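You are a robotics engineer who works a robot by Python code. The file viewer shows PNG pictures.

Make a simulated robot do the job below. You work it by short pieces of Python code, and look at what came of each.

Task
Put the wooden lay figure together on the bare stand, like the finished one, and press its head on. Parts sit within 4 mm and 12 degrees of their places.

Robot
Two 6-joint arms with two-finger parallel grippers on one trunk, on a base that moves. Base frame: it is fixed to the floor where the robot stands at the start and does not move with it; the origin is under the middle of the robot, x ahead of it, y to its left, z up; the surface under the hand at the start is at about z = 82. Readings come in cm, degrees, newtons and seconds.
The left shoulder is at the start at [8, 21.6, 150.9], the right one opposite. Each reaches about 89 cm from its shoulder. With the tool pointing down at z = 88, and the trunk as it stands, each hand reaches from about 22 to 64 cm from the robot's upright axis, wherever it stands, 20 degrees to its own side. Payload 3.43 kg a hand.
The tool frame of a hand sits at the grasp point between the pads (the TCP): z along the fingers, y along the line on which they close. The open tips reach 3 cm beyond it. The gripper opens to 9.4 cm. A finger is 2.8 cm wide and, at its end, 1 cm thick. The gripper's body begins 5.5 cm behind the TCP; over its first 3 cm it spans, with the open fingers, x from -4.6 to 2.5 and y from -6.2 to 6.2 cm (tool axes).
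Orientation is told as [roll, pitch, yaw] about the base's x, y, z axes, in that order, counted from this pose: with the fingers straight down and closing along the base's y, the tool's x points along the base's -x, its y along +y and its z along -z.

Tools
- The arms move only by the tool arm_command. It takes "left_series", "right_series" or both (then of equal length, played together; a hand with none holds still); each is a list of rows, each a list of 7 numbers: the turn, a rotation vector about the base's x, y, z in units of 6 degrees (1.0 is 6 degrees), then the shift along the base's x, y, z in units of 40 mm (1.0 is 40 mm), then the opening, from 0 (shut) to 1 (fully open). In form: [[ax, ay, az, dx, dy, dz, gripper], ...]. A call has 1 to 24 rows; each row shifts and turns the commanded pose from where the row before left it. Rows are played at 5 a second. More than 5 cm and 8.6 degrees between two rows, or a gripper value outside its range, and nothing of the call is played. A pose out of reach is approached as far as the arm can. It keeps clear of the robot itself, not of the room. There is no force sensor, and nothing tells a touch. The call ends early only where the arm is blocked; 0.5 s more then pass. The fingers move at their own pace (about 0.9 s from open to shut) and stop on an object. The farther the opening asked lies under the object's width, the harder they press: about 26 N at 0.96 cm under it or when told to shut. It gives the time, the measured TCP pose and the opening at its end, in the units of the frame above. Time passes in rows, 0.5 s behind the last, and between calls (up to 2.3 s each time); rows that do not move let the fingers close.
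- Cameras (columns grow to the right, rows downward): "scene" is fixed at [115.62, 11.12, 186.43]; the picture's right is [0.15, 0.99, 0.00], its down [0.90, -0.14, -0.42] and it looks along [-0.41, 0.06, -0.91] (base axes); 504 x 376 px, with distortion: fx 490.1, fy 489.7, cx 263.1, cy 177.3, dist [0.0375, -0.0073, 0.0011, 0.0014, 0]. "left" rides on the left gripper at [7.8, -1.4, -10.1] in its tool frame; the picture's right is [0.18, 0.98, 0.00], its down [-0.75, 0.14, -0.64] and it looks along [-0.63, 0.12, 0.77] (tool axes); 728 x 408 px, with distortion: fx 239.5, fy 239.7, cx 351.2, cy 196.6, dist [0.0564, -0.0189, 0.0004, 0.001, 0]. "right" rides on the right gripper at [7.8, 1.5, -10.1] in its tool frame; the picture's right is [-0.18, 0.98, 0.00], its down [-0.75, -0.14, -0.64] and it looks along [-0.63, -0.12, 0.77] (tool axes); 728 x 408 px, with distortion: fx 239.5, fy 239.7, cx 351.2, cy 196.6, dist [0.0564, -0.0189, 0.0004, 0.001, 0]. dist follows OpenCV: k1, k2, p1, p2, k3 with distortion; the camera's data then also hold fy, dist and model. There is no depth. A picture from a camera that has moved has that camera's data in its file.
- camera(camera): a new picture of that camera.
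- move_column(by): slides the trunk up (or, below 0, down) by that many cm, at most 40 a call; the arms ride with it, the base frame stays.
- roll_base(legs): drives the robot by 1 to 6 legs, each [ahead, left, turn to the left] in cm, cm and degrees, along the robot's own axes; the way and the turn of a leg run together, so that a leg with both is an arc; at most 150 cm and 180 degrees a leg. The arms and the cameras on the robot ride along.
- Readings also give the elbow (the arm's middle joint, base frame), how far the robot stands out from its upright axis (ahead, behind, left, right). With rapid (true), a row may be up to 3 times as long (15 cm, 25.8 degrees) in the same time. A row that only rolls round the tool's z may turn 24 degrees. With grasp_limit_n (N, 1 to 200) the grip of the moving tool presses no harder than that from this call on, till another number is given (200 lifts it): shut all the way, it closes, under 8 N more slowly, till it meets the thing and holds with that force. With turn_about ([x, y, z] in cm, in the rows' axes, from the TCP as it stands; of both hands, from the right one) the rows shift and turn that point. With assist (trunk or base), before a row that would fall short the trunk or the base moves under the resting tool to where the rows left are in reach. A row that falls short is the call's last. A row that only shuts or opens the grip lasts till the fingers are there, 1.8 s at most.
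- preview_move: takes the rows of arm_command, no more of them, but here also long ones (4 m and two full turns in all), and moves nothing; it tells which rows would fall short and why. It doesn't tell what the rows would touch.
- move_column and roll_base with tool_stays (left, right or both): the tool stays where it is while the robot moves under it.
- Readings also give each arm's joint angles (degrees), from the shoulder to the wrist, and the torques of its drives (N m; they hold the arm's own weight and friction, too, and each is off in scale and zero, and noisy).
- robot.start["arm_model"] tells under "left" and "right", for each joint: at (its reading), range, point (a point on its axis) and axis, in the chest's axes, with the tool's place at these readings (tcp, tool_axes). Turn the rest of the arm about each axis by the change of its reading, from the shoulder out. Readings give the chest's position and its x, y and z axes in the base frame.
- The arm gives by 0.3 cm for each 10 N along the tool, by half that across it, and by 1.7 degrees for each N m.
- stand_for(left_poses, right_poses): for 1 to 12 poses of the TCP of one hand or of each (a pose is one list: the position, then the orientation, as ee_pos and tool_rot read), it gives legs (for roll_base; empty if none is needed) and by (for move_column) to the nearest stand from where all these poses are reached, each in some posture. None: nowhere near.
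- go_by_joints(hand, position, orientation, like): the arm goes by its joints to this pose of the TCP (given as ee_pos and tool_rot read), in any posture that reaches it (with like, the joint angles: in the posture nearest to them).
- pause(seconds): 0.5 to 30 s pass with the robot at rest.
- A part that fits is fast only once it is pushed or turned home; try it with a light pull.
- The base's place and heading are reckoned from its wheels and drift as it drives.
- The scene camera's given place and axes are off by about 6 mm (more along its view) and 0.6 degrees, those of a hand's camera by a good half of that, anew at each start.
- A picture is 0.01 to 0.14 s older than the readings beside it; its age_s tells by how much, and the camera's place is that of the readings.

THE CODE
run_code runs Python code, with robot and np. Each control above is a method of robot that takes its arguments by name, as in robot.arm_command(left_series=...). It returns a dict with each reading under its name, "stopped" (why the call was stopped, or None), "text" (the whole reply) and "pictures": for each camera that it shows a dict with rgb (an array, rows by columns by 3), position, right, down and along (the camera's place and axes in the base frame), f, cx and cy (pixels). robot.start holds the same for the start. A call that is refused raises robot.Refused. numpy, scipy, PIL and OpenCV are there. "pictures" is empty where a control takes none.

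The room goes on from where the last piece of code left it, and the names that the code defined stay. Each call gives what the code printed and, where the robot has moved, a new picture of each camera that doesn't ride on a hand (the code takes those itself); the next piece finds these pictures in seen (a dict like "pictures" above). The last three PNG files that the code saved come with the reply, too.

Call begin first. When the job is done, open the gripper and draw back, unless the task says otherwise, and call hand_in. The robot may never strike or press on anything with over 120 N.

Request:
begin()

```text
The code runs in /workdir/runs/start0.
clock: 0.0
left_ee_pos: [48.73, 41.3, 107.19]
left_tool_rot: [0.0, 0.0, 0.0]
left_gripper_width: 9.4
left_joint angles: [25.9, 18.2, 0.0, 96.9, 0.0, -115.1, -25.9]
left_joint torques: [-0.37, 14.39, -0.68, 6.2, 0.14, 0.0, 0.04]
left_elbow: [21.59, 28.16, 117.71]
right_ee_pos: [45.94, 1.22, 104.46]
right_tool_rot: [0.0, 0.0, 0.1]
right_gripper_width: 9.42
right_joint angles: [-30.9, 15.8, 0.0, 95.5, 0.0, -111.2, 30.9]
right_joint torques: [-0.43, 11.57, -1.37, 6.38, 0.08, 0.17, -0.01]
right_elbow: [19.45, -15.09, 117.14]
trunk travel left (down, up): [-84.0, 0.0]
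robot x, y, heading: [0.1, 0.02, 0.0]
stands out: [53.9, 33.2, 47.5, 31.1]
chest position: [0.01, 0.11, 150.92]
chest axes: [[1.0, 0.0, -0.0002], [0.0, 1.0, -0.0001], [0.0002, 0.0001, 1.0]]
at 0 s; pictures: scene
```

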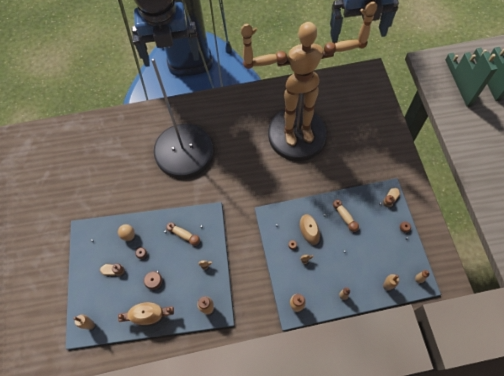

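```python
import numpy as np, cv2
from PIL import Image
print(robot.start.keys())
print(robot.start['arm_model'])
print({k:(v if k!='rgb' else v.shape) for k,v in robot.start['pictures']['scene'].items()})
s=robot.camera(camera='scene')
im=s['pictures']['scene']['rgb']
Image.fromarray(im).resize((1512,1128),Image.LANCZOS).save('scene3.png')
l=robot.camera(camera='left'); r=robot.camera(camera='right')
Image.fromarray(l['pictures']['left']['rgb']).resize((1456,816),Image.LANCZOS).save('l.png')
Image.fromarray(r['pictures']['right']['rgb']).resize((1456,816),Image.LANCZOS).save('r.png')
print(r['text'])
print({k:(v if k!='rgb' else v.shape) for k,v in r['pictures']['right'].items()})
```

```text
dict_keys(['stopped', 'text', 'clock', 'left_ee_pos', 'left_tool_rot', 'left_gripper_width', 'left_joint angles', 'left_joint torques', 'left_elbow', 'right_ee_pos', 'right_tool_rot', 'right_gripper_width', 'right_joint angles', 'right_joint torques', 'right_elbow', 'trunk travel left (down, up)', 'robot x, y, heading', 'stands out', 'chest position', 'chest axes', 'pictures', 'arm_model'])
{'left': {'at': [25.89, 18.21, 0.0, 96.9, 0.0, -115.11, -25.89], 'range': [[-107.0, 107.0], [-66.0, 124.0], [0.0, 0.0], [2.0, 147.0], [-164.0, 164.0], [-115.0, 115.0], [-172.0, 172.0]], 'point': [[7.97, 21.55, 10.21], [7.97, 21.55, 0.02], [11.03, 23.03, -10.3], [21.33, 28.03, -33.25], [31.02, 32.74, -32.28], [48.61, 41.27, -23.11], [48.61, 41.27, -30.11]], 'axis': [[-0.0002, -0.0001, 1.0], [0.4366, -0.8996, 0.0], [0.0, 0.0, 0.0], [0.4366, -0.8996, 0.0], [-0.8145, -0.3953, -0.4246], [0.4367, -0.8996, 0.0], [-0.0002, -0.0001, 1.0]], 'slides': [False, False, False, False, False, False, False], 'tcp': [48.61, 41.28, -43.61], 'tool_axes': [[-1.0, 0.0, -0.0002], [0.0, 1.0, 0.0001], [0.0002, 0.0001, -1.0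]]}, 'right': {'at': [-30.9, 15.77, 0.0, 95.47, 0.0, -111.25, 30.91], 'range': [[-107.0, 107.0], [-66.0, 124.0], [0.0, 0.0], [2.0, 147.0], [-164.0, 164.0], [-115.0, 115.0], [-172.0, 172.0]], 'point': [[7.97, -21.58, 10.21], [7.97, -21.58, 0.02], [10.51, -20.06, -10.44], [19.48, -14.68, -33.85], [28.76, -9.13, -33.61], [46.03, 1.2, -25.78], [46.03, 1.2, -32.78]], 'axis': [[0.0002, 0.0001, -1.0], [0.5136, -0.858, 0.0], [0.0, 0.0, 0.0], [0.5136, -0.858, 0.0], [0.7996, 0.4786, 0.3626], [0.5136, -0.8581, 0.0001], [0.0002, 0.0, -1.0]], 'slides': [False, False, False, False, False, False, False], 'tcp': [46.03, 1.21, -46.28], 'tool_axes': [[-1.0, 0.0001, -0.0002], [0.0001, 1.0, 0.0], [0.0002, 0.0, -1.0]]}}
{'position': array([115.62,  11.12, 186.43]), 'right': array([0.1546, 0.988 , 0.    ]), 'down': array([ 0.8988, -0.1407, -0.4151]), 'along': array([-0.4101,  0.0642, -0.9098]), 'f': 490.1, 'cx': 263.1, 'cy': 177.3, 'fy': 489.7, 'dist': array([ 0.0375, -0.0073,  0.0011,  0.0014,  0.    ]), 'model': 'radial', 'age_s': 0.063, 'rgb': (376, 504, 3)}
taken
{'position': array([ 38.27,   2.77, 114.59]), 'right': array([1.851e-01, 9.827e-01, 5.000e-04]), 'down': array([ 0.7537, -0.1423,  0.6416]), 'along': array([ 0.6306, -0.1184, -0.767 ]), 'f': 239.5, 'cx': 351.2, 'cy': 196.6, 'fy': 239.7, 'dist': array([ 0.0564, -0.0189,  0.0004,  0.001 ,  0.    ]), 'model': 'radial', 'age_s': 0.02, 'rgb': (408, 728, 3)}
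at 0 s; pictures: scene3.png, l.png, r.png
```

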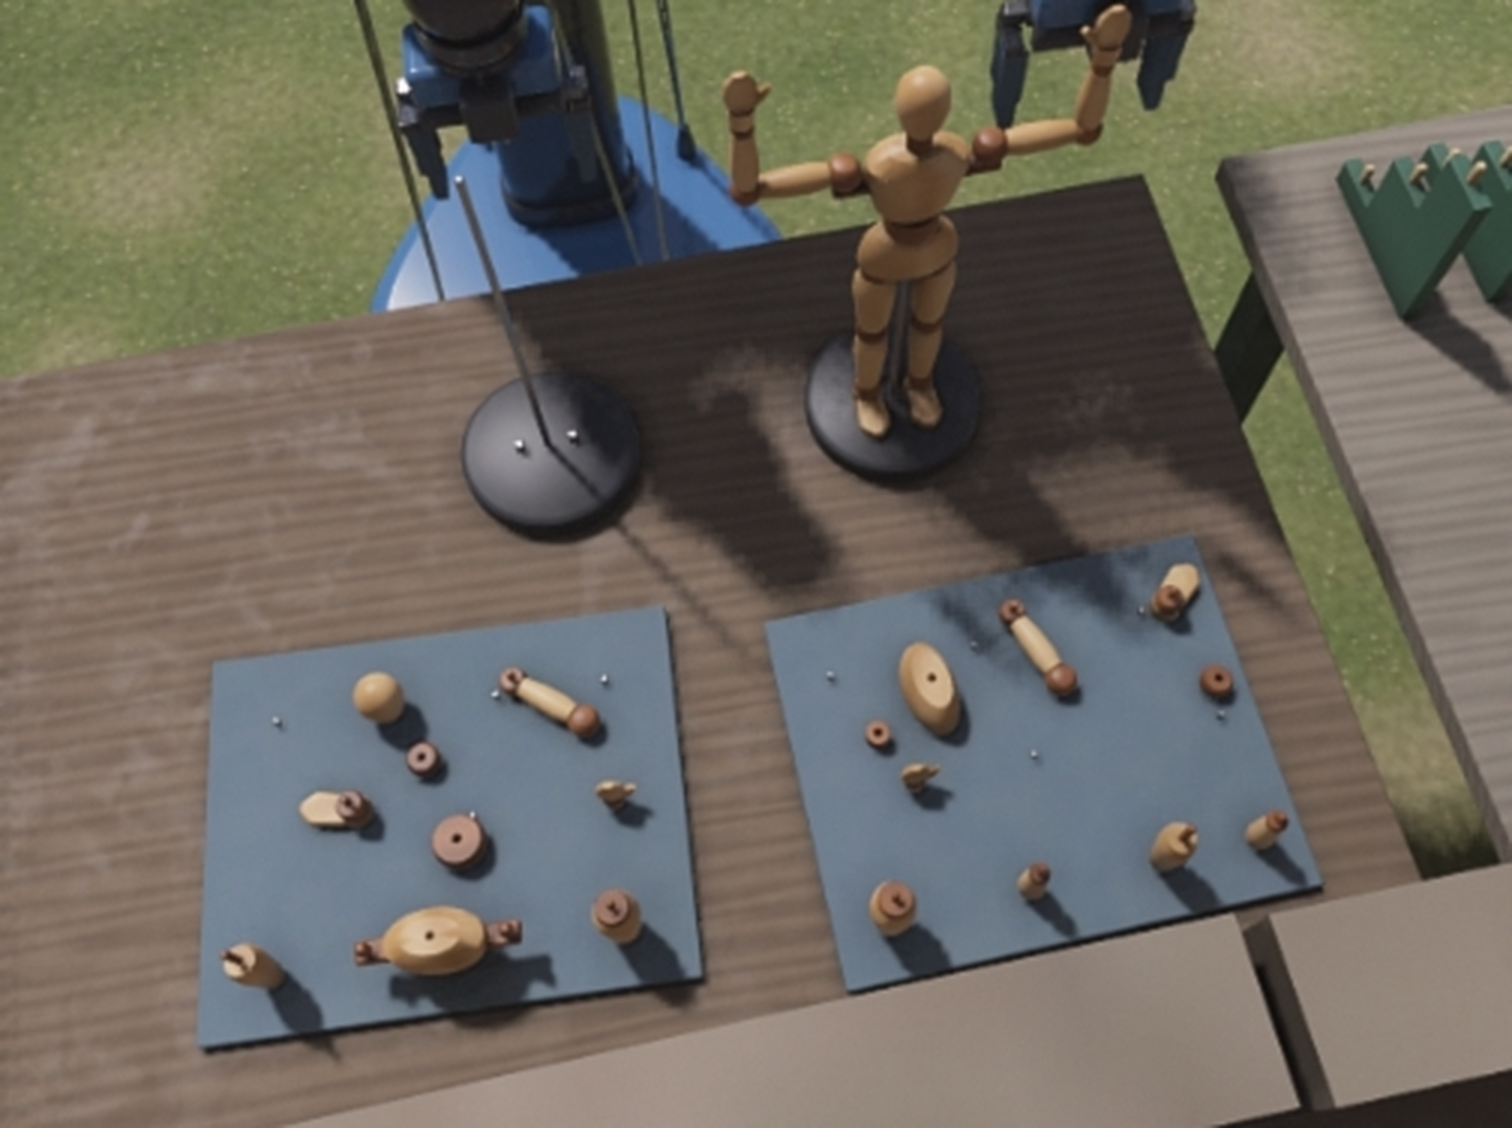

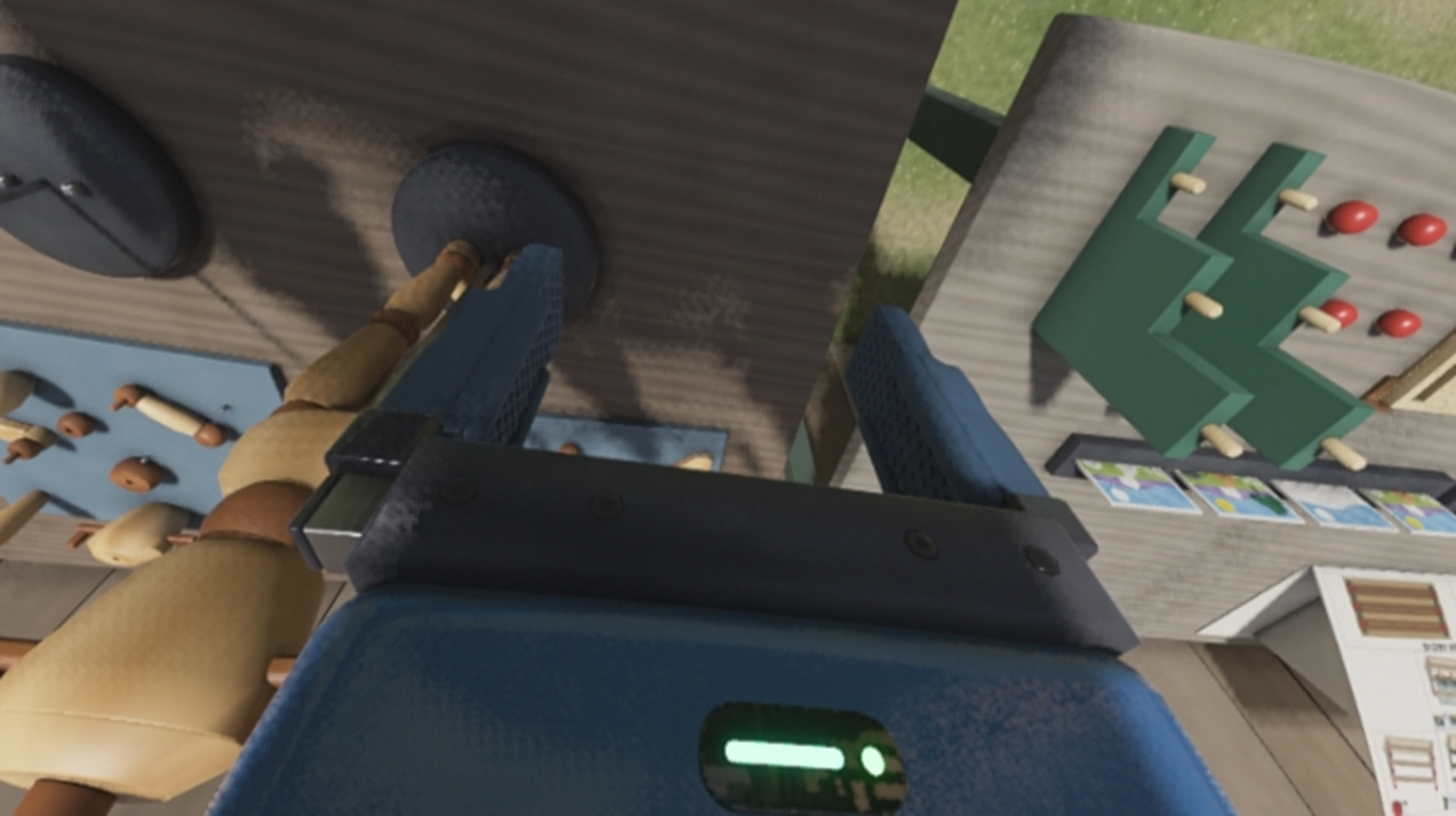

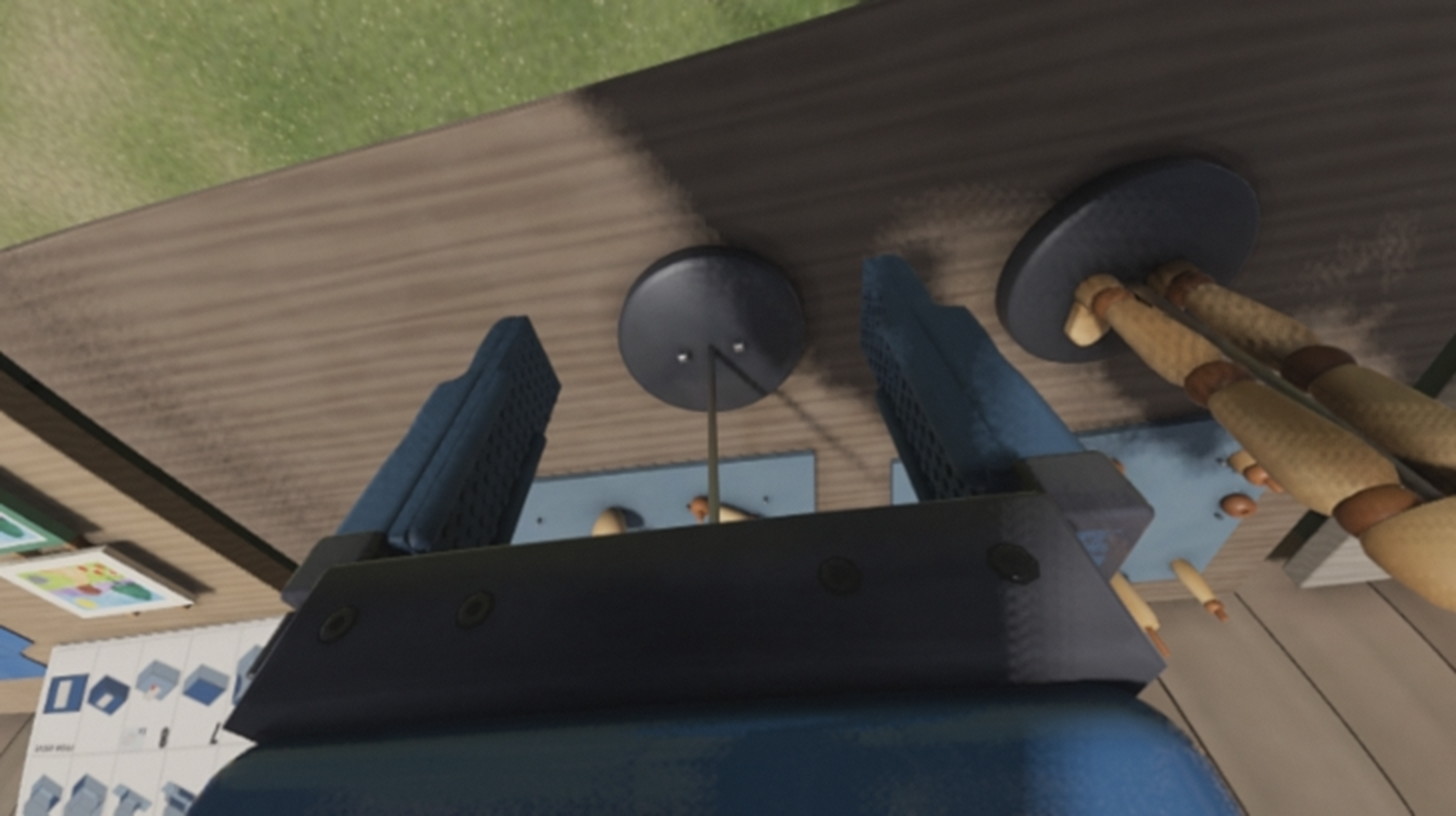

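```python
import time
from scipy.spatial.transform import Rotation as Rot
np.set_printoptions(precision=2,suppress=True,linewidth=150)
def Kd(p):
    return np.array([[p['f'],0,p['cx']],[0,p.get('fy',p['f']),p['cy']],[0,0,1.]]), np.array(p['dist'],float)
def Rc(p): return np.array([p['right'],p['down'],p['along']],float).T
def ray(p,u,v):
    K,d=Kd(p)
    n=cv2.undistortPointsIter(np.array([[[u,v]]],float),K,d,None,None,(cv2.TERM_CRITERIA_COUNT|cv2.TERM_CRITERIA_EPS,50,1e-9))[0,0]
    w=Rc(p)@np.array([n[0],n[1],1.]); return w/np.linalg.norm(w)
def onz(p,u,v,z):
    w=ray(p,u,v); o=np.array(p['position']); return o+w*(z-o[2])/w[2]
def proj(p,X):
    X=np.atleast_2d(np.array(X,float)); K,d=Kd(p)
    c=(X-np.array(p['position']))@Rc(p)
    return cv2.projectPoints(c,np.zeros(3),np.zeros(3),K,d)[0][:,0]
S=s['pictures']['scene']
pts={'stand':(548,443,84),'fig':(897,400,84),'head':(379,697,86),'uarmA':(550,702,84),'kneeA':(423,758,84),'handA':(613,792,86),'footA':(345,808,84),'waist':(458,840,85),'chest':(432,940,88),'thighA':(618,925,84),'shinA':(270,975,83),
'pelvis':(930,685,86),'uarmB':(1038,648,84),'footB':(1172,600,84),'kneeB':(1215,682,84),'neck':(877,733,84),'handB':(918,778,85),'thighB':(893,920,84),'farm1':(1030,893,83),'shinB':(1165,860,83),'farm2':(1258,843,83),
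'tabedge1':(0,380,82),'tabedge2':(1143,177,82),'tabedge3':(1418,878,82),'trayA1':(214,660,83),'trayA2':(665,607,83),'trayA3':(703,975,83),'trayA4':(200,1045,83),'trayB1':(767,622,83),'trayB2':(1195,537,83),'trayB3':(1322,885,83),'trayB4':(848,988,83)}
for k,(u,v,z) in pts.items(): print(k,onz(S,(u+.5)/3-.5,(v+.5)/3-.5,z))
def tri(obs):
    A=np.zeros((3,3));b=np.zeros(3)
    for p,u,v in obs:
        w=ray(p,u,v);M=np.eye(3)-np.outer(w,w);A+=M;b+=M@np.array(p['position'])
    X=np.linalg.solve(A,b)
    return X,[np.round(proj(p,X)[0]-[u,v],1) for p,u,v in obs]
R0=r['pictures']['right'];L0=l['pictures']['left']
print(tri([(S,548/3,443/3),(R0,712/2,346/2),(L0,45/2,183/2)]))
for z in (100,105,110,115,120): print(z,onz(S,461/3,180/3,z),onz(S,923/3,80/3,z))
```

```text
stand [58.8  0.7 84. ]
fig [59.23 28.57 84.  ]
head [ 78.51 -12.75  86.  ]
uarmA [80.1 -1.  84. ]
kneeA [ 82.85 -10.3   84.  ]
handA [87.98  2.99 86.  ]
footA [ 85.6  -15.88  84.  ]
waist [89.38 -8.   85.  ]
chest [96.41 -9.48 88.  ]
thighA [96.63  2.21 84.  ]
shinA [ 95.99 -21.42  83.  ]
pelvis [83.73 26.23 86.  ]
uarmB [81.5  34.96 84.  ]
footB [79.3  45.68 84.  ]
kneeB [86.03 47.07 84.  ]
neck [86.07 22.06 84.  ]
handB [90.02 24.21 85.  ]
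thighB [99.19 20.77 84.  ]
farm1 [98.67 30.57 83.  ]
shinB [97.86 40.38 83.  ]
farm2 [97.68 47.1  83.  ]
tabedge1 [ 45.07 -42.87  82.  ]
tabedge2 [39.5 54.2 82. ]
tabedge3 [101.51  57.7   82.  ]
trayA1 [ 72.6  -25.36  83.  ]
trayA2 [73.62  8.11 83.  ]
trayA3 [100.62   7.47  83.  ]
trayA4 [ 99.75 -25.97  83.  ]
trayB1 [76.01 15.55 83.  ]
trayB2 [74.14 49.12 83.  ]
trayB3 [101.14  50.6   83.  ]
trayB4 [102.97  17.03  83.  ]
(array([58.76,  0.16, 84.08]), [array([-2.7, -0.3]), array([ 3.1, -1. ]), array([2. , 1.2])])
100 [ 45.32  -1.92 100.  ] [ 41.42  32.85 100.  ]
105 [ 49.38  -1.17 105.  ] [ 45.71  31.6  105.  ]
110 [ 53.45  -0.41 110.  ] [ 50.01  30.34 110.  ]
115 [ 57.52   0.34 115.  ] [ 54.3   29.08 115.  ]
120 [ 61.58   1.1  120.  ] [ 58.59  27.82 120.  ]
at 0 s; pictures: none, as the robot has not moved
```

```python
lib = r'''
import numpy as np, cv2, pickle
from PIL import Image, ImageDraw
from scipy.spatial.transform import Rotation as Rot
from scipy.optimize import least_squares
RT0=np.diag([-1.,1,-1])
def rpy2R(rpy): return Rot.from_euler('xyz',rpy,degrees=True).as_matrix()@RT0
def R2rpy(R): return Rot.from_matrix(R@RT0).as_euler('xyz',degrees=True)
def rz(a): return Rot.from_euler('z',a,degrees=True).as_matrix()
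def toolR(az,tilt,roll=0):
    # az: heading of the approach; tilt: 0 = straight down, 90 = level; roll about tool z
    return rz(az)@Rot.from_euler('y',-tilt,degrees=True).as_matrix()@RT0@rz(roll)
def _rot(a,t):
    x,y,z=a;c=np.cos(t);s=np.sin(t);C=1-c
    return np.array([[c+x*x*C,x*y*C-z*s,x*z*C+y*s],[y*x*C+z*s,c+y*y*C,y*z*C-x*s],[z*x*C-y*s,z*y*C+x*s,c+z*z*C]])
def fk(h,q):
    m=AM[h];R=np.eye(3);t=np.zeros(3);P=[];A=[]
    for i in range(7):
        p=np.array(m['point'][i]);a=np.array(m['axis'][i])
        P.append(R@p+t);A.append(R@a)
        if i==2: continue
        a=a/np.linalg.norm(a)
        Ri=_rot(a,np.radians(q[i]-m['at'][i]))
        t=t+R@(p-Ri@p);R=R@Ri
    return R@np.array(m['tcp'])+t,R@np.array(m['tool_axes']).T,np.array(P),np.array(A)
JI=[0,1,3,4,5,6]
def ik(h,p,R,q0,it=60):
    q=np.array(q0,float);rg=np.array(AM[h]['range'])
    for k in range(it):
        t,Rt,P,A=fk(h,q)
        e=np.r_[p-t,20*Rot.from_matrix(R@Rt.T).as_rotvec()]
        if np.linalg.norm(e)<0.01: break
        J=np.array([np.r_[np.cross(A[i],t-P[i]),20*A[i]] for i in JI]).T
        dq=np.linalg.solve(J.T@J+0.5*np.eye(6),J.T@e)
        dq*=min(1,0.4/max(1e-9,np.abs(dq).max()))
        q[JI]+=np.degrees(dq);q=np.clip(q,rg[:,0],rg[:,1])
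    return q,np.linalg.norm(e)
'''
open('lib0.py','w').write(lib); exec(lib)
AM=robot.start['arm_model']
ST=dict(robot.start)
GR={'left':1.0,'right':1.0}
def upd(o):
    for k,v in o.items():
        if k not in('pictures',): ST[k]=v
    if o.get('stopped'): print('STOPPED:',o['stopped'])
    return o
def pose(h): return np.array(ST[h+'_ee_pos'],float),rpy2R(ST[h+'_tool_rot'])
def show(h=None):
    for a in ([h] if h else ['left','right']):
        print(a,ST[a+'_ee_pos'],ST[a+'_tool_rot'],'w',ST[a+'_gripper_width'],'q',ST[a+'_joint angles'],'elb',ST[a+'_elbow'])
    print('base',ST['robot x, y, heading'],'chest',ST['chest position'],'t',ST['clock'])
def mkrows(p0,R0,p1,R1,g,step=3.0,rstep=6.0,n=None):
    rv=np.degrees(Rot.from_matrix(R1@R0.T).as_rotvec());d=np.array(p1)-p0
    if n is None: n=int(max(1,np.ceil(np.linalg.norm(d)/step),np.ceil(np.linalg.norm(rv)/rstep)))
    return [list(map(float,np.r_[rv/6/n,d/4/n,g]))]*n
def play(h,rows,**kw):
    for i in range(0,len(rows),24):
        o=upd(robot.arm_command(**{h+'_series':rows[i:i+24]},**kw))
        if o.get('stopped'): print(o['text']); return o
    return o
def goto(h,p,R=None,step=3.0,rstep=6.0,**kw):
    p0,R0=pose(h)
    if R is None: R=R0
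    o=play(h,mkrows(p0,R0,np.array(p,float),R,GR[h],step,rstep),**kw)
    p1,R1=pose(h)
    e=np.linalg.norm(p1-p);er=np.degrees(Rot.from_matrix(R@R1.T).magnitude())
    if e>0.4 or er>1.5: print('goto miss',p1-p,er)
    return o
o=robot.arm_command(right_series=[[0,0,0,-0.5,-0.5,0,1]]*4)
upd(o);print(o['text']);print(o['pictures'].keys())
print(robot.preview_move(right_series=[[0,-5,0,0,0,0,1]])['text'])
```

```text
clock: 1.4
left_ee_pos: [48.74, 41.31, 107.16]
left_tool_rot: [0.0, 0.0, 0.0]
left_gripper_width: 9.4
left_joint angles: [25.9, 18.2, 0.0, 96.8, 0.0, -115.0, -25.9]
left_joint torques: [-0.33, 14.1, -0.95, 6.62, 0.0, 0.0, 0.08]
left_elbow: [21.59, 28.16, 117.71]
right_ee_pos: [38.32, -6.94, 104.4]
right_tool_rot: [0.2, -0.1, 0.0]
right_gripper_width: 9.42
right_joint angles: [-25.8, -0.7, 0.0, 116.3, 0.1, -115.3, 25.8]
right_joint torques: [-0.85, 6.9, -1.4, 5.98, -0.01, 0.06, 0.03]
right_elbow: [10.95, -19.95, 114.57]
right joints allow a turn about the tool's z of: [0.0, 0.0]
trunk travel left (down, up): [-84.0, 0.0]
robot x, y, heading: [0.1, 0.02, 0.0]
stands out: [53.9, 33.2, 47.5, 30.9]
chest position: [0.01, 0.11, 150.92]
chest axes: [[1.0, 0.0, -0.0002], [0.0, 1.0, -0.0001], [0.0002, 0.0001, 1.0]]
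dict_keys([])
every row is in reach
at 1 s; pictures: scene
```

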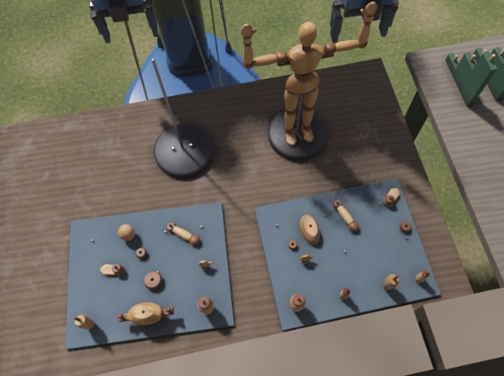

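```python
PICS=[]
def snap(c,name=None,scale=2):
    o=upd(robot.camera(camera=c)); p=dict(o['pictures'][c]); p['cam']=c
    if c!='scene': p['tp'],p['tR']=pose(c); p['q']=list(ST[c+'_joint angles'])
    p['base']=list(ST['robot x, y, heading']); p['chest']=list(ST['chest position']); p['id']=len(PICS); PICS.append(p)
    if name: 
        im=Image.fromarray(p['rgb']); im.resize((im.width*scale,im.height*scale),Image.LANCZOS).save(name+'.png')
    print('pic',p['id'],c,p['position'])
    return p
def crop(p,u,v,w,h,k,name,grid=0,marks=None):
    if isinstance(p,int): p=PICS[p]
    u0=int(round(u-w/2));v0=int(round(v-h/2))
    im=Image.fromarray(p['rgb']).crop((u0,v0,u0+w,v0+h)).resize((w*k,h*k),Image.BICUBIC)
    d=ImageDraw.Draw(im)
    if grid:
        for x in range((u0//grid+1)*grid,u0+w,grid):
            X=(x-u0+.5)*k; d.line([X,0,X,8],fill='yellow'); d.text((X+2,8),str(x),fill='yellow')
        for y in range((v0//grid+1)*grid,v0+h,grid):
            Y=(y-v0+.5)*k; d.line([0,Y,8,Y],fill='yellow'); d.text((10,Y-5),str(y),fill='yellow')
    if marks is not None:
        for m in marks:
            X=(m[0]-u0+.5)*k;Y=(m[1]-v0+.5)*k; d.line([X-4,Y,X+4,Y],fill='lime');d.line([X,Y-4,X,Y+4],fill='lime')
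    if name: im.save(name+'.png')
    return im
print(robot.preview_move(left_series=mkrows(*pose('left'),[42,44,110],toolR(0,30),1,n=1))['text'])
o=goto('left',[42,44,110],toolR(0,30))
o=goto('right',[42,-8,112],toolR(20,40))
show()
snap('left','l');snap('right','r');
```

```text
every row is in reach
left [41.96, 43.8, 110.06] [0.2, -29.9, -0.2] w 9.4 q [43.1, -0.3, 0.0, 121.4, 20.0, -97.7, -36.4] elb [10.31, 23.98, 114.53]
right [41.89, -7.9, 112.13] [0.0, -39.8, 20.0] w 9.42 q [-23.4, -15.0, 0.0, 135.6, -2.3, -80.9, 3.0] elb [2.32, -23.98, 114.91]
base [0.1, 0.02, 0.0] chest [-0.04, 0.09, 150.92] t 5.1
pic 0 left [ 30.44  42.36 114.89]
pic 1 right [ 29.63 -10.65 114.87]
at 5 s; pictures: scene, l.png, r.png
```

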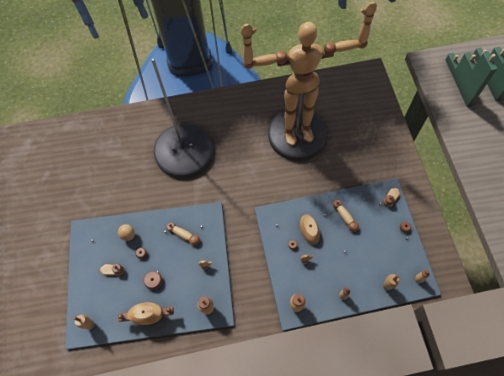

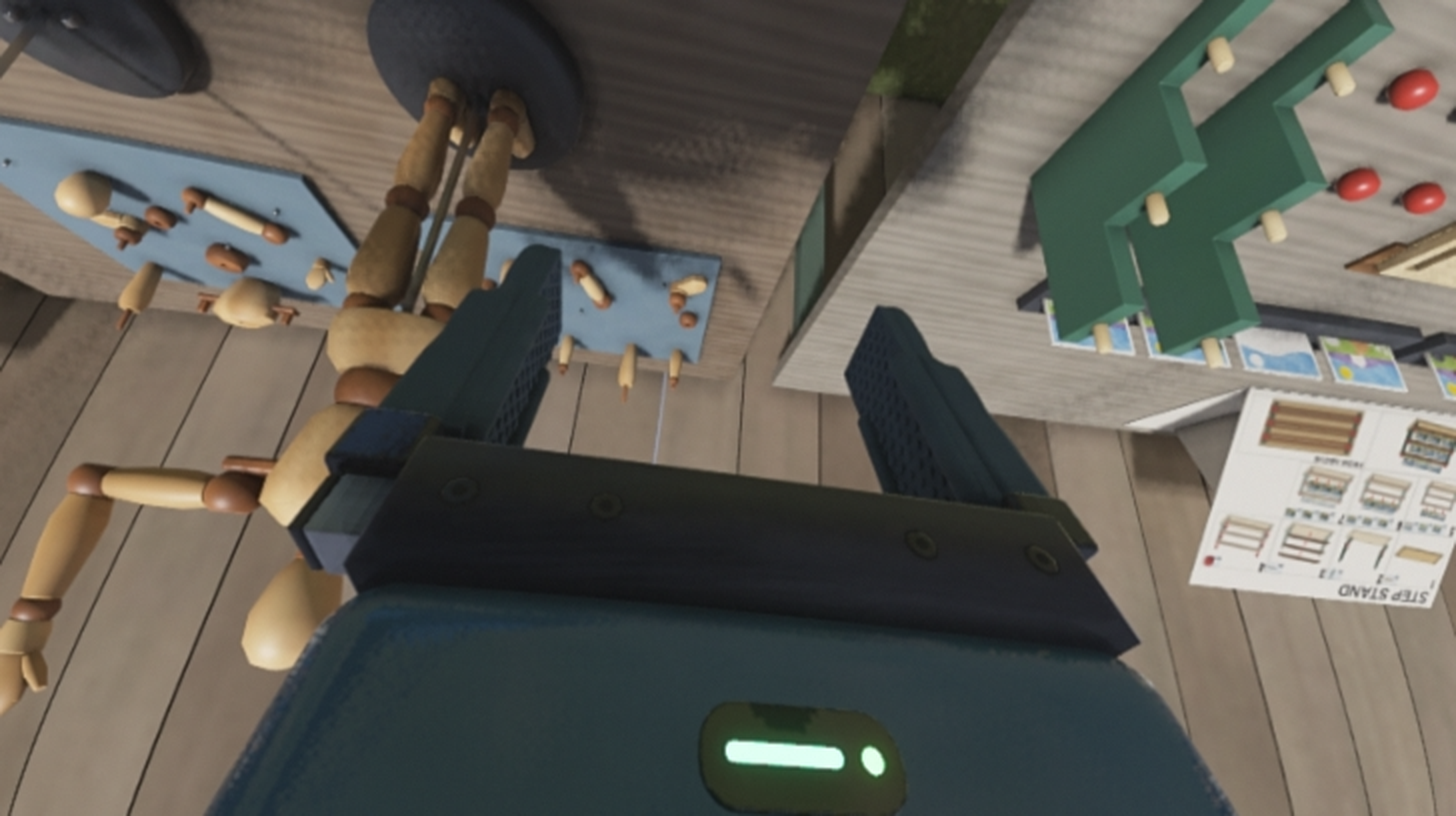

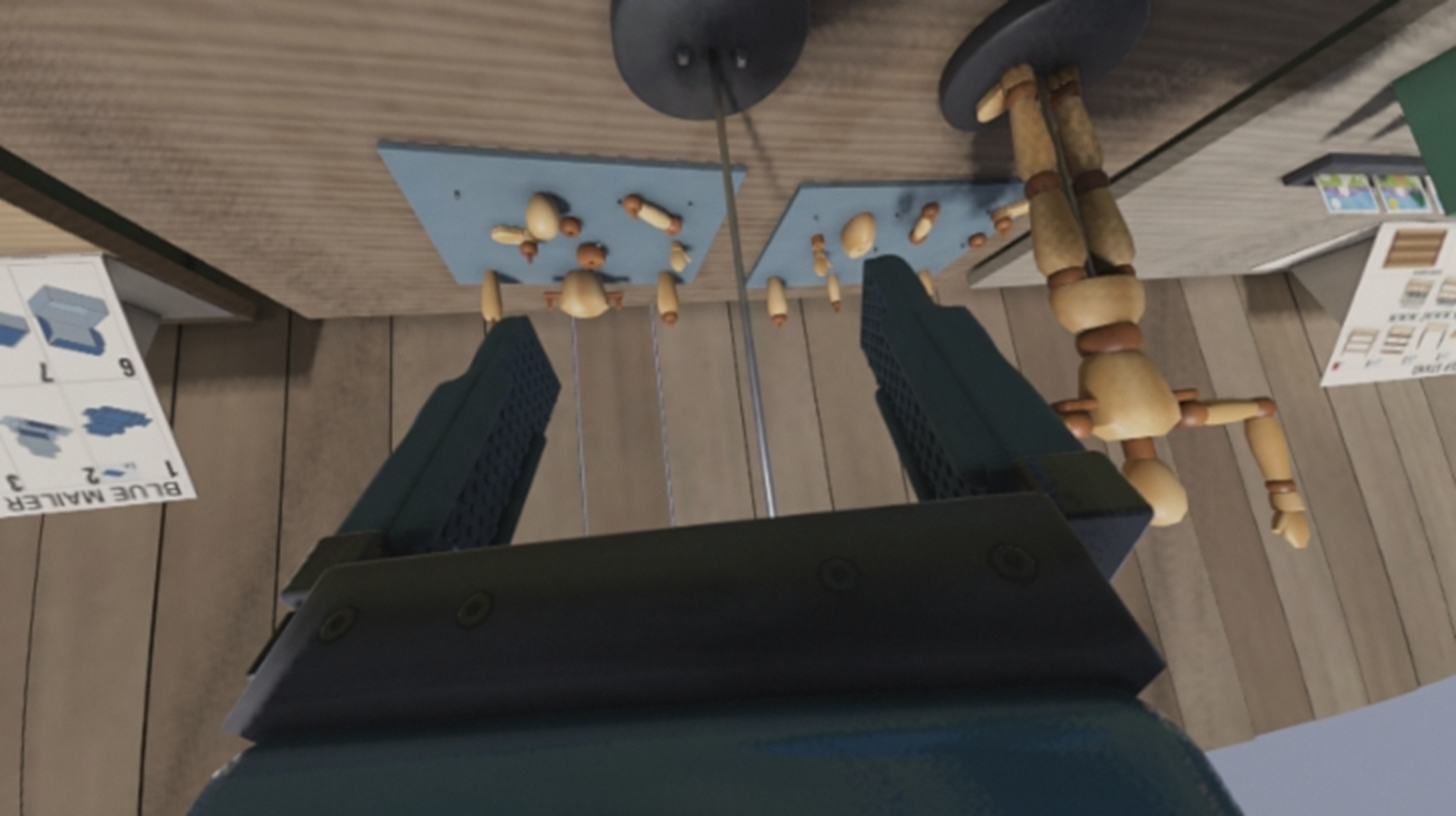

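```python
CAMT={'left':np.array([7.8,-1.4,-10.1]),'right':np.array([7.8,1.5,-10.1])}
def plane_view(p,C,ex,ey,w,h,ppc,name=None,lab=(0,0),marks=None,tick=1,gain=1.0,lines=False):
    if isinstance(p,int): p=PICS[p]
    W=int(w*ppc);H=int(h*ppc)
    a=(np.arange(W)+.5)/ppc-w/2;b=h/2-(np.arange(H)+.5)/ppc
    X=np.array(C,float)+a[None,:,None]*ex+b[:,None,None]*ey
    c=(X-np.array(p['position']))@Rc(p);K,d=Kd(p)
    z=np.maximum(c[...,2],1e-3);x=c[...,0]/z;y=c[...,1]/z;r2=x*x+y*y;f=1+d[0]*r2+d[1]*r2*r2
    u=(x*f+2*d[2]*x*y+d[3]*(r2+2*x*x))*K[0,0]+K[0,2];v=(y*f+d[2]*(r2+2*y*y)+2*d[3]*x*y)*K[1,1]+K[1,2]
    u[r2>3.6]=-99
    img=cv2.remap(p['rgb'],u.astype(np.float32),v.astype(np.float32),cv2.INTER_CUBIC)
    if gain!=1: img=(255*(img/255.)**(1/gain)).astype(np.uint8)
    im=Image.fromarray(img);dr=ImageDraw.Draw(im,'RGBA')
    sx=lab[2] if len(lab)>2 else 1; sy=lab[3] if len(lab)>3 else 1
    for t in np.arange(np.ceil((lab[0]-w/2)/tick),np.floor((lab[0]+w/2)/tick)+1)*tick:
        Xp=(sx*(t-lab[0])+w/2)*ppc;dr.line([Xp,0,Xp,H if lines else 8],fill=(255,255,0,70 if lines else 255));dr.text((Xp+2,8),'%g'%round(t,2),fill='yellow')
    for t in np.arange(np.ceil((lab[1]-h/2)/tick),np.floor((lab[1]+h/2)/tick)+1)*tick:
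        Yp=(h/2-sy*(t-lab[1]))*ppc;dr.line([0,Yp,W if lines else 8,Yp],fill=(255,255,0,70 if lines else 255));dr.text((10,Yp-5),'%g'%round(t,2),fill='yellow')
    o=np.array(p['position']);n=np.cross(ex,ey)
    def topx(M):
        M=np.array(M,float);Q=o+(M-o)*((np.array(C)-o)@n)/((M-o)@n)-np.array(C)
        return (Q@ex+w/2)*ppc,(h/2-Q@ey)*ppc
    if marks is not None:
        for M in marks:
            M=np.array(M,float)
            if M.ndim==1:
                Xp,Yp=topx(M);dr.line([Xp-5,Yp,Xp+5,Yp],fill='lime');dr.line([Xp,Yp-5,Xp,Yp+5],fill='lime')
            else: dr.line([topx(m) for m in M],fill=(0,255,0,170))
    dr.text((W-60,H-12),'%s %s'%(p.get('id',''),p.get('cam','')),fill='white')
    if name: im.save(name+'.png')
    return im
def side(p,C,w,h,ppc,name=None,**kw):
    if isinstance(p,int): p=PICS[p]
    d=np.array(C,float)-p['position'];d[2]=0;d/=np.linalg.norm(d)
    ex=np.array([d[1],-d[0],0]);return plane_view(p,C,ex,np.array([0,0,1.]),w,h,ppc,name,lab=(0,C[2]),**kw)
def back(p,C,w,h,ppc,name=None,**kw): # plane x=const, seen from -x ; labels y,z
    return plane_view(p,C,np.array([0,-1.,0]),np.array([0,0,1.]),w,h,ppc,name,lab=(C[1],C[2],-1,1),**kw)
def top(p,C,w,h,ppc,name=None,**kw): # plane z=const; up = +x, right = -y
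    return plane_view(p,C,np.array([0,-1.,0]),np.array([1.,0,0]),w,h,ppc,name,lab=(C[1],C[0],-1,1),**kw)
def lookat(p,C,w,h,ppc,name=None,**kw):
    if isinstance(p,int): p=PICS[p]
    d=np.array(C,float)-p['position'];d/=np.linalg.norm(d)
    ex=np.cross(d,[0,0,1.]);ex/=np.linalg.norm(ex);ey=np.cross(ex,d)
    return plane_view(p,C,ex,ey,w,h,ppc,name,**kw)
def tile(ims,name,cols=None):
    cols=cols or len(ims);rows=(len(ims)+cols-1)//cols
    w=max(i.width for i in ims);h=max(i.height for i in ims)
    T=Image.new('RGB',(w*cols+4*(cols-1),h*rows+4*(rows-1)))
    for k,i in enumerate(ims): T.paste(i,((k%cols)*(w+4),(k//cols)*(h+4)))
    T.save(name+'.png')
def camgo(h,c,R,**kw): return goto(h,np.array(c,float)-R@CAMT[h],R,**kw)
Rr=toolR(0,50)
goto('left',[44,32,112],Rr)
camgo('left',[38,29,119],Rr);a=snap('left')
camgo('left',[38,29,108],Rr);b=snap('left')
camgo('left',[38,29,96],Rr);c=snap('left')
show('left')
back(a,[59.2,28.6,114],34,20,42,'a',gain=1.2)
tile([back(b,[59.2,28.6,103],16,20,45,gain=1.3),back(c,[59.2,28.6,91],16,20,45,gain=1.5)],'b')
```

```text
pic 2 left [ 38.06  29.29 119.05]
pic 3 left [ 38.13  29.   107.9 ]
pic 4 left [37.85 28.81 96.1 ]
left [50.71, 30.34, 95.58] [0.3, -50.2, 0.0] w 9.4 q [17.8, -10.9, 0.0, 96.9, 21.4, -39.1, -28.5] elb [4.95, 20.54, 114.46]
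base [0.1, 0.02, 0.0] chest [0.03, 0.03, 150.79] t 10.4
at 10 s; pictures: scene, a.png, b.png
```

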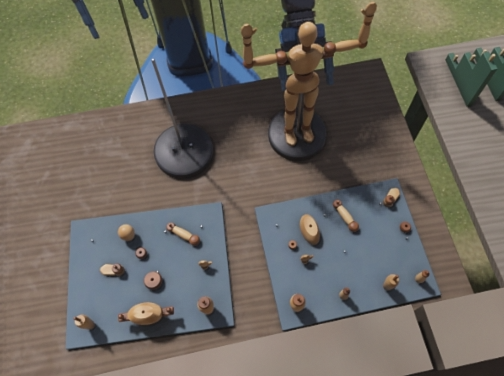

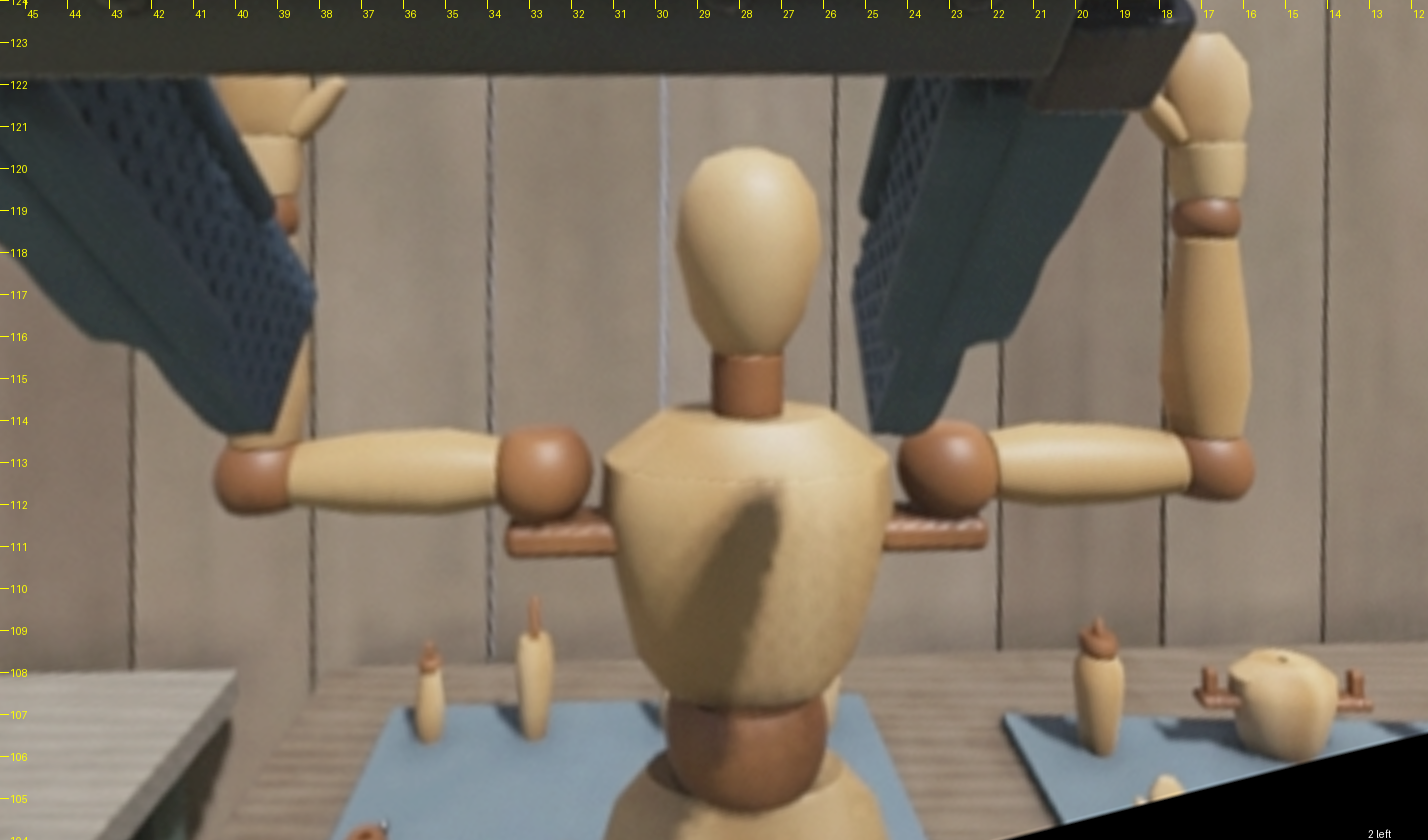

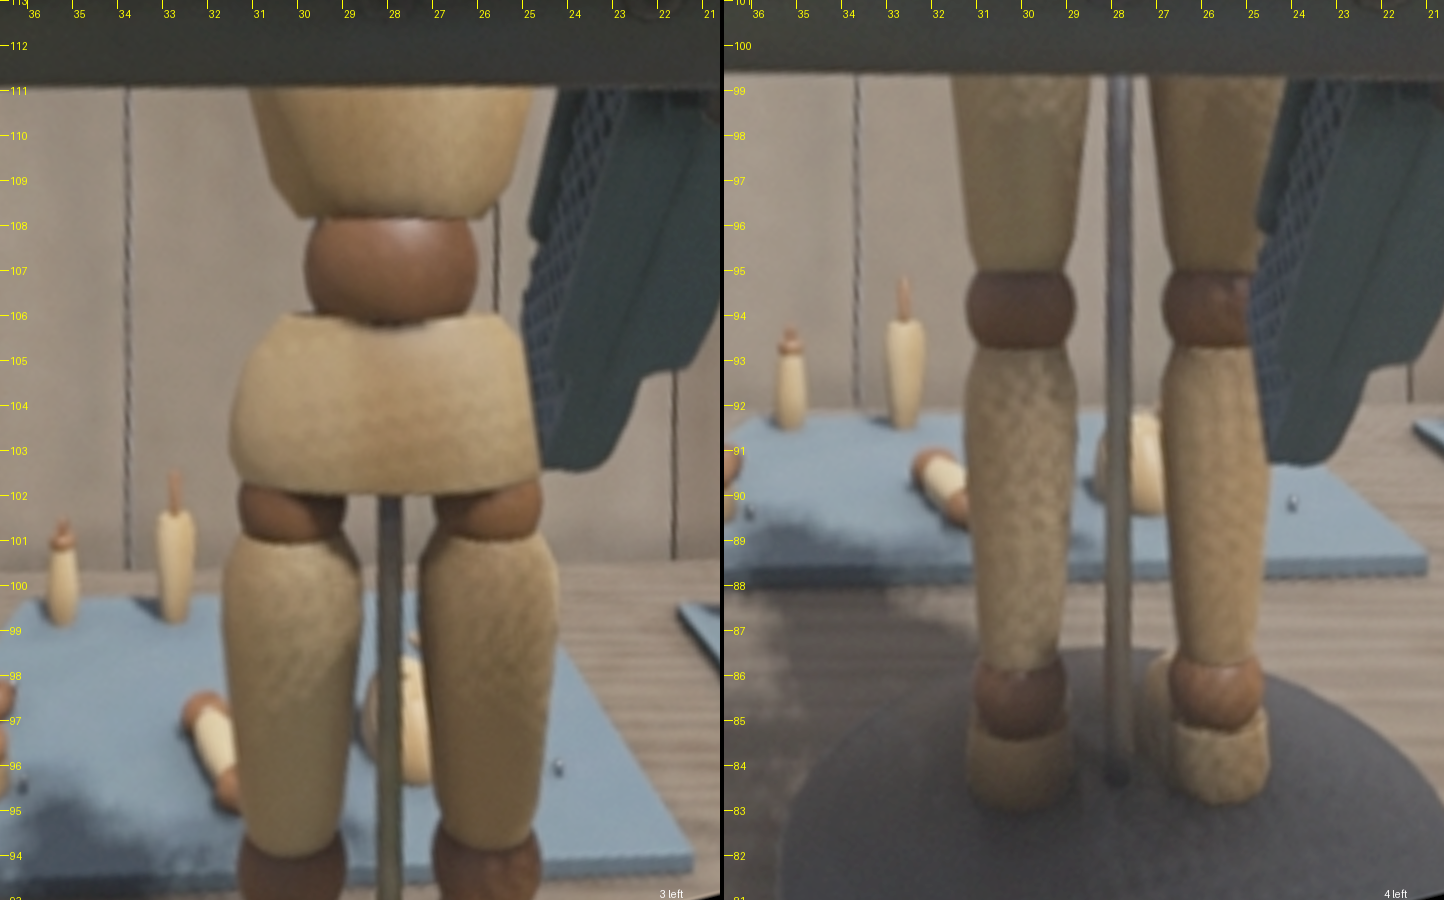

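```python
goto('left',[40,34,108],toolR(0,45))
print(robot.preview_move(right_series=mkrows(*pose('right'),[28,-35,95],toolR(0,30),1,n=1)+mkrows(np.array([28,-35,95.]),toolR(0,30),[26,-35,72],toolR(20,20),1,n=1))['text'])
goto('right',[28,-35,95],toolR(0,30))
goto('right',[26,-35,72],toolR(20,20))
show()
p=snap('right')
Image.fromarray(p['rgb'][::-1,::-1]).resize((1456,816),Image.LANCZOS).save('a.png')
goto('right',[26,-38,85],toolR(100,15))
p=snap('right')
Image.fromarray(p['rgb'][::-1,::-1]).resize((1456,816),Image.LANCZOS).save('b.png')
show();print(ST['stands out'])
```

```text
goto miss [ 3.68 -1.23 -4.25] 1.498030801278584
right hand would fall short: row 1, 2 (row 1: the arm would meet the robot's body; short by 14.8 cm and 9.0 degrees; another posture of the arm reaches the last pose; with assist the robot looks for a place from which the rows are in reach)
goto miss [ 5.63 11.28  7.03] 9.475621477041862
goto miss [ 7.62 11.25 29.94] 18.479994826854025
left [43.68, 32.76, 103.76] [0.6, -46.4, -0.1] w 9.4 q [28.0, -19.1, 0.0, 120.2, 22.7, -60.1, -32.0] elb [0.36, 17.67, 115.23]
right [33.62, -23.75, 101.94] [0.6, -34.3, 8.0] w 9.42 q [15.8, -34.1, 0.0, 130.8, 15.0, -65.7, -26.3] elb [-8.84, -16.92, 118.93]
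base [0.1, 0.02, 0.0] chest [-0.01, -0.0, 150.79] t 14.0
pic 5 right [ 21.4  -24.14 105.86]
goto miss [ 7.62 14.27 16.95] 93.35066826507547
pic 6 right [ 21.41 -24.11 105.87]
left [43.68, 32.78, 103.75] [0.6, -46.4, -0.1] w 9.4 q [28.0, -19.1, 0.0, 120.2, 22.7, -60.1, -32.0] elb [0.36, 17.67, 115.23]
right [33.62, -23.73, 101.95] [0.5, -34.3, 8.0] w 9.42 q [15.7, -34.1, 0.0, 130.8, 15.0, -65.7, -26.3] elb [-8.84, -16.92, 118.93]
base [0.1, 0.02, 0.0] chest [-0.01, 0.03, 150.79] t 14.3
[46.8, 33.2, 39.0, 30.7]
at 14 s; pictures: scene, a.png, b.png
```

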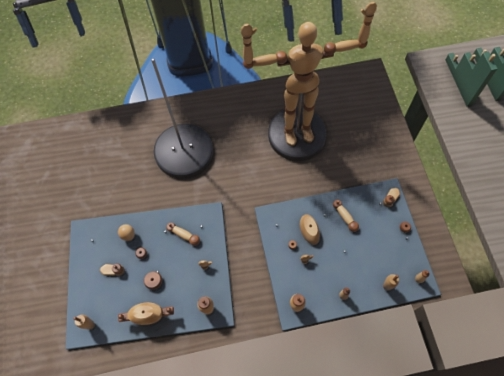

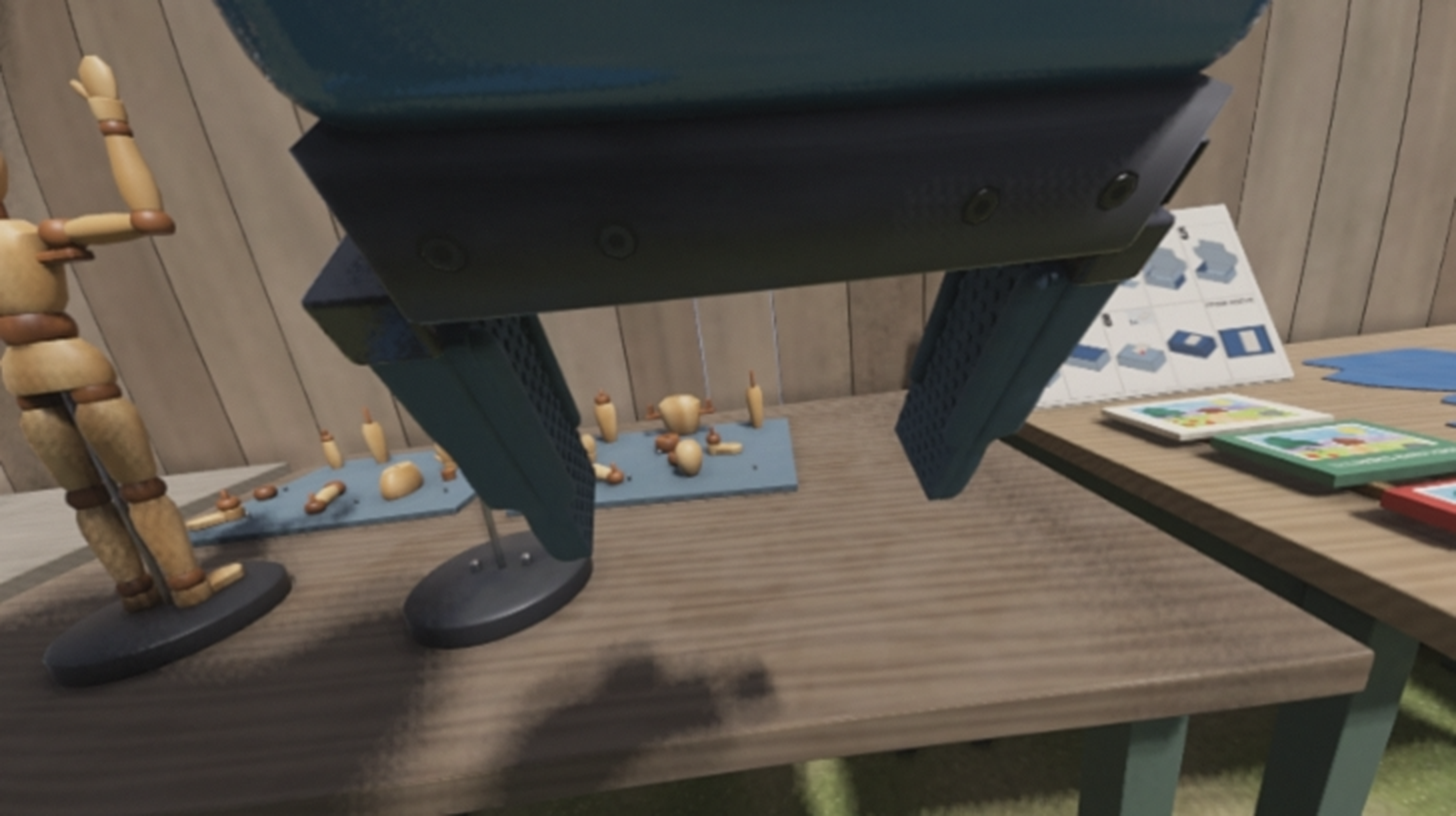

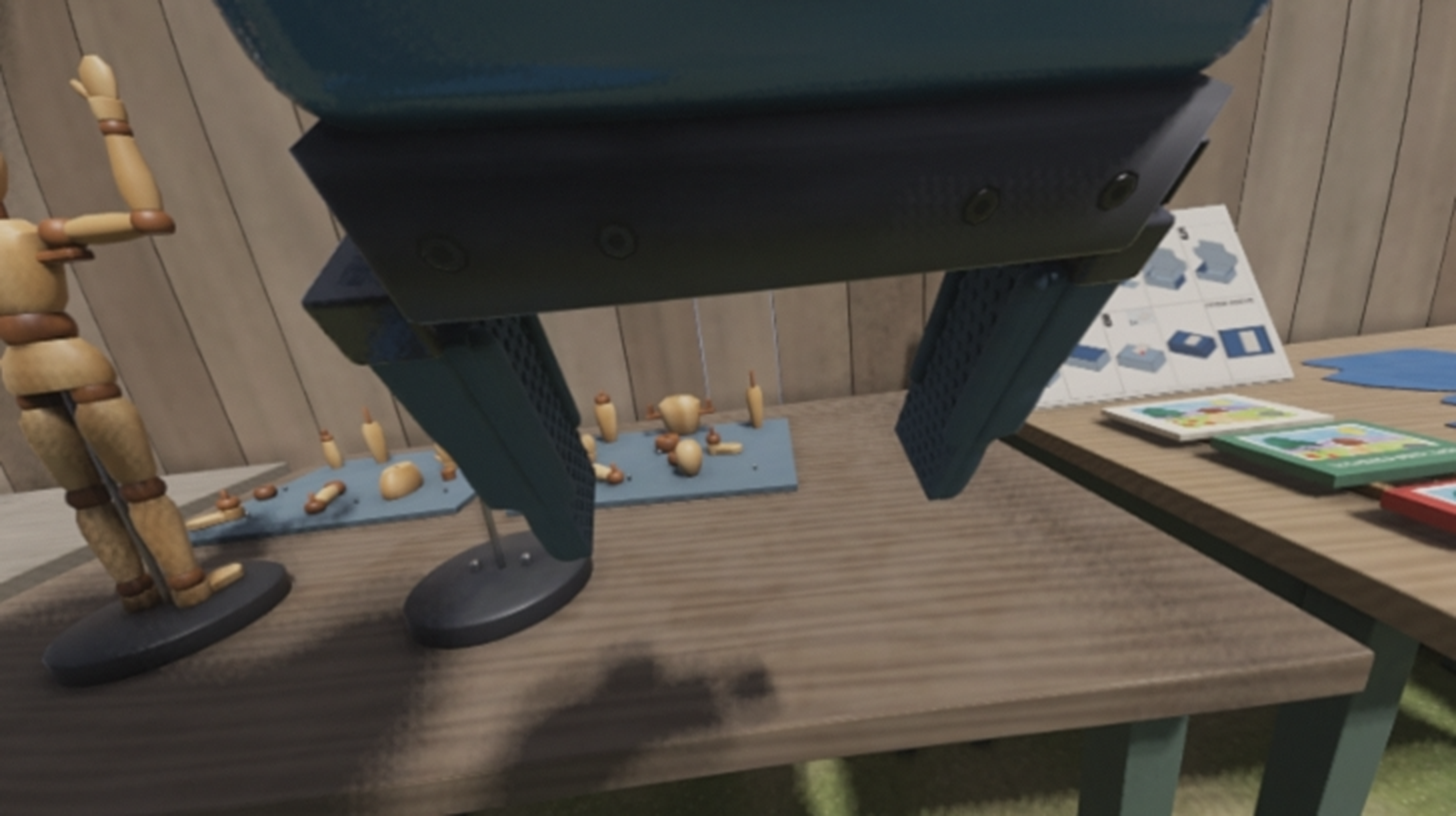

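```python
class Short(Exception): pass
def prev(h,way,start=None):
    p0,R0=start or pose(h);rows=[]
    for p,R in way:
        rows+=mkrows(p0,R0,np.array(p,float),R,GR[h],n=1);p0,R0=np.array(p,float),R
    return robot.preview_move(**{h+'_series':rows})['text']
def goto(h,p,R=None,step=3.0,rstep=6.0,check=True,**kw):
    p0,R0=pose(h);p=np.array(p,float)
    if R is None: R=R0
    if check:
        t=prev(h,[(p,R)])
        if 'every row is in reach' not in t: raise Short(t)
    o=play(h,mkrows(p0,R0,p,R,GR[h],step,rstep),**kw)
    p1,R1=pose(h)
    e=np.linalg.norm(p1-p);er=np.degrees(Rot.from_matrix(R@R1.T).magnitude())
    if e>0.5 or er>1.5: print('goto miss',p1-p,er)
    if e>1.5 or er>5: raise Short(o['text'])
    return o
o=upd(robot.roll_base(legs=[[-20,0,0]]));print(o['text'])
o=upd(robot.move_column(by=-38));show()
p=snap('right');q=snap('left')
Image.fromarray(p['rgb'][::-1,::-1]).resize((1456,816),Image.LANCZOS).save('a.png')
Image.fromarray(q['rgb'][::-1,::-1]).resize((1456,816),Image.LANCZOS).save('b.png')
```

```text
clock: 16.4
left_ee_pos: [23.8, 32.83, 103.78]
left_tool_rot: [0.6, -46.6, 0.1]
left_gripper_width: 9.4
left_joint angles: [28.0, -19.1, 0.0, 120.2, 22.7, -60.1, -32.0]
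left_joint torques: [-0.62, 4.28, -0.67, 7.51, 0.57, 0.79, 0.05]
left_elbow: [-18.9, 17.56, 115.51]
right_ee_pos: [13.97, -23.72, 101.94]
right_tool_rot: [0.4, -34.5, 8.2]
right_gripper_width: 9.42
right_joint angles: [15.7, -34.1, 0.0, 130.8, 14.9, -65.7, -26.3]
right_joint torques: [-0.23, -2.6, -1.4, 7.25, 0.42, 0.81, -0.05]
right_elbow: [-28.0, -17.23, 118.9]
trunk travel left (down, up): [-84.0, 0.0]
robot x, y, heading: [-19.4, -0.25, 0.2]
stands out: [46.6, 35.1, 38.9, 30.7]
chest position: [-19.69, -0.18, 150.89]
chest axes: [[1.0, 0.0041, 0.0022], [-0.0041, 1.0, 0.0], [-0.0022, 0.0, 1.0]]
left [24.08, 32.87, 65.74] [0.5, -46.5, 0.1] w 9.4 q [28.0, -19.0, 0.0, 120.2, 22.7, -60.1, -32.0] elb [-18.7, 17.71, 77.32]
right [14.26, -23.68, 63.99] [0.5, -34.3, 8.3] w 9.42 q [15.6, -34.1, 0.0, 131.1, 14.9, -65.8, -26.1] elb [-27.92, -16.98, 80.65]
base [-19.36, -0.25, 0.2] chest [-19.24, -0.03, 112.83] t 21.7
pic 7 right [  2.06 -24.02  67.86]
pic 8 left [11.55 31.25 67.02]
at 22 s; pictures: scene, a.png, b.png
```

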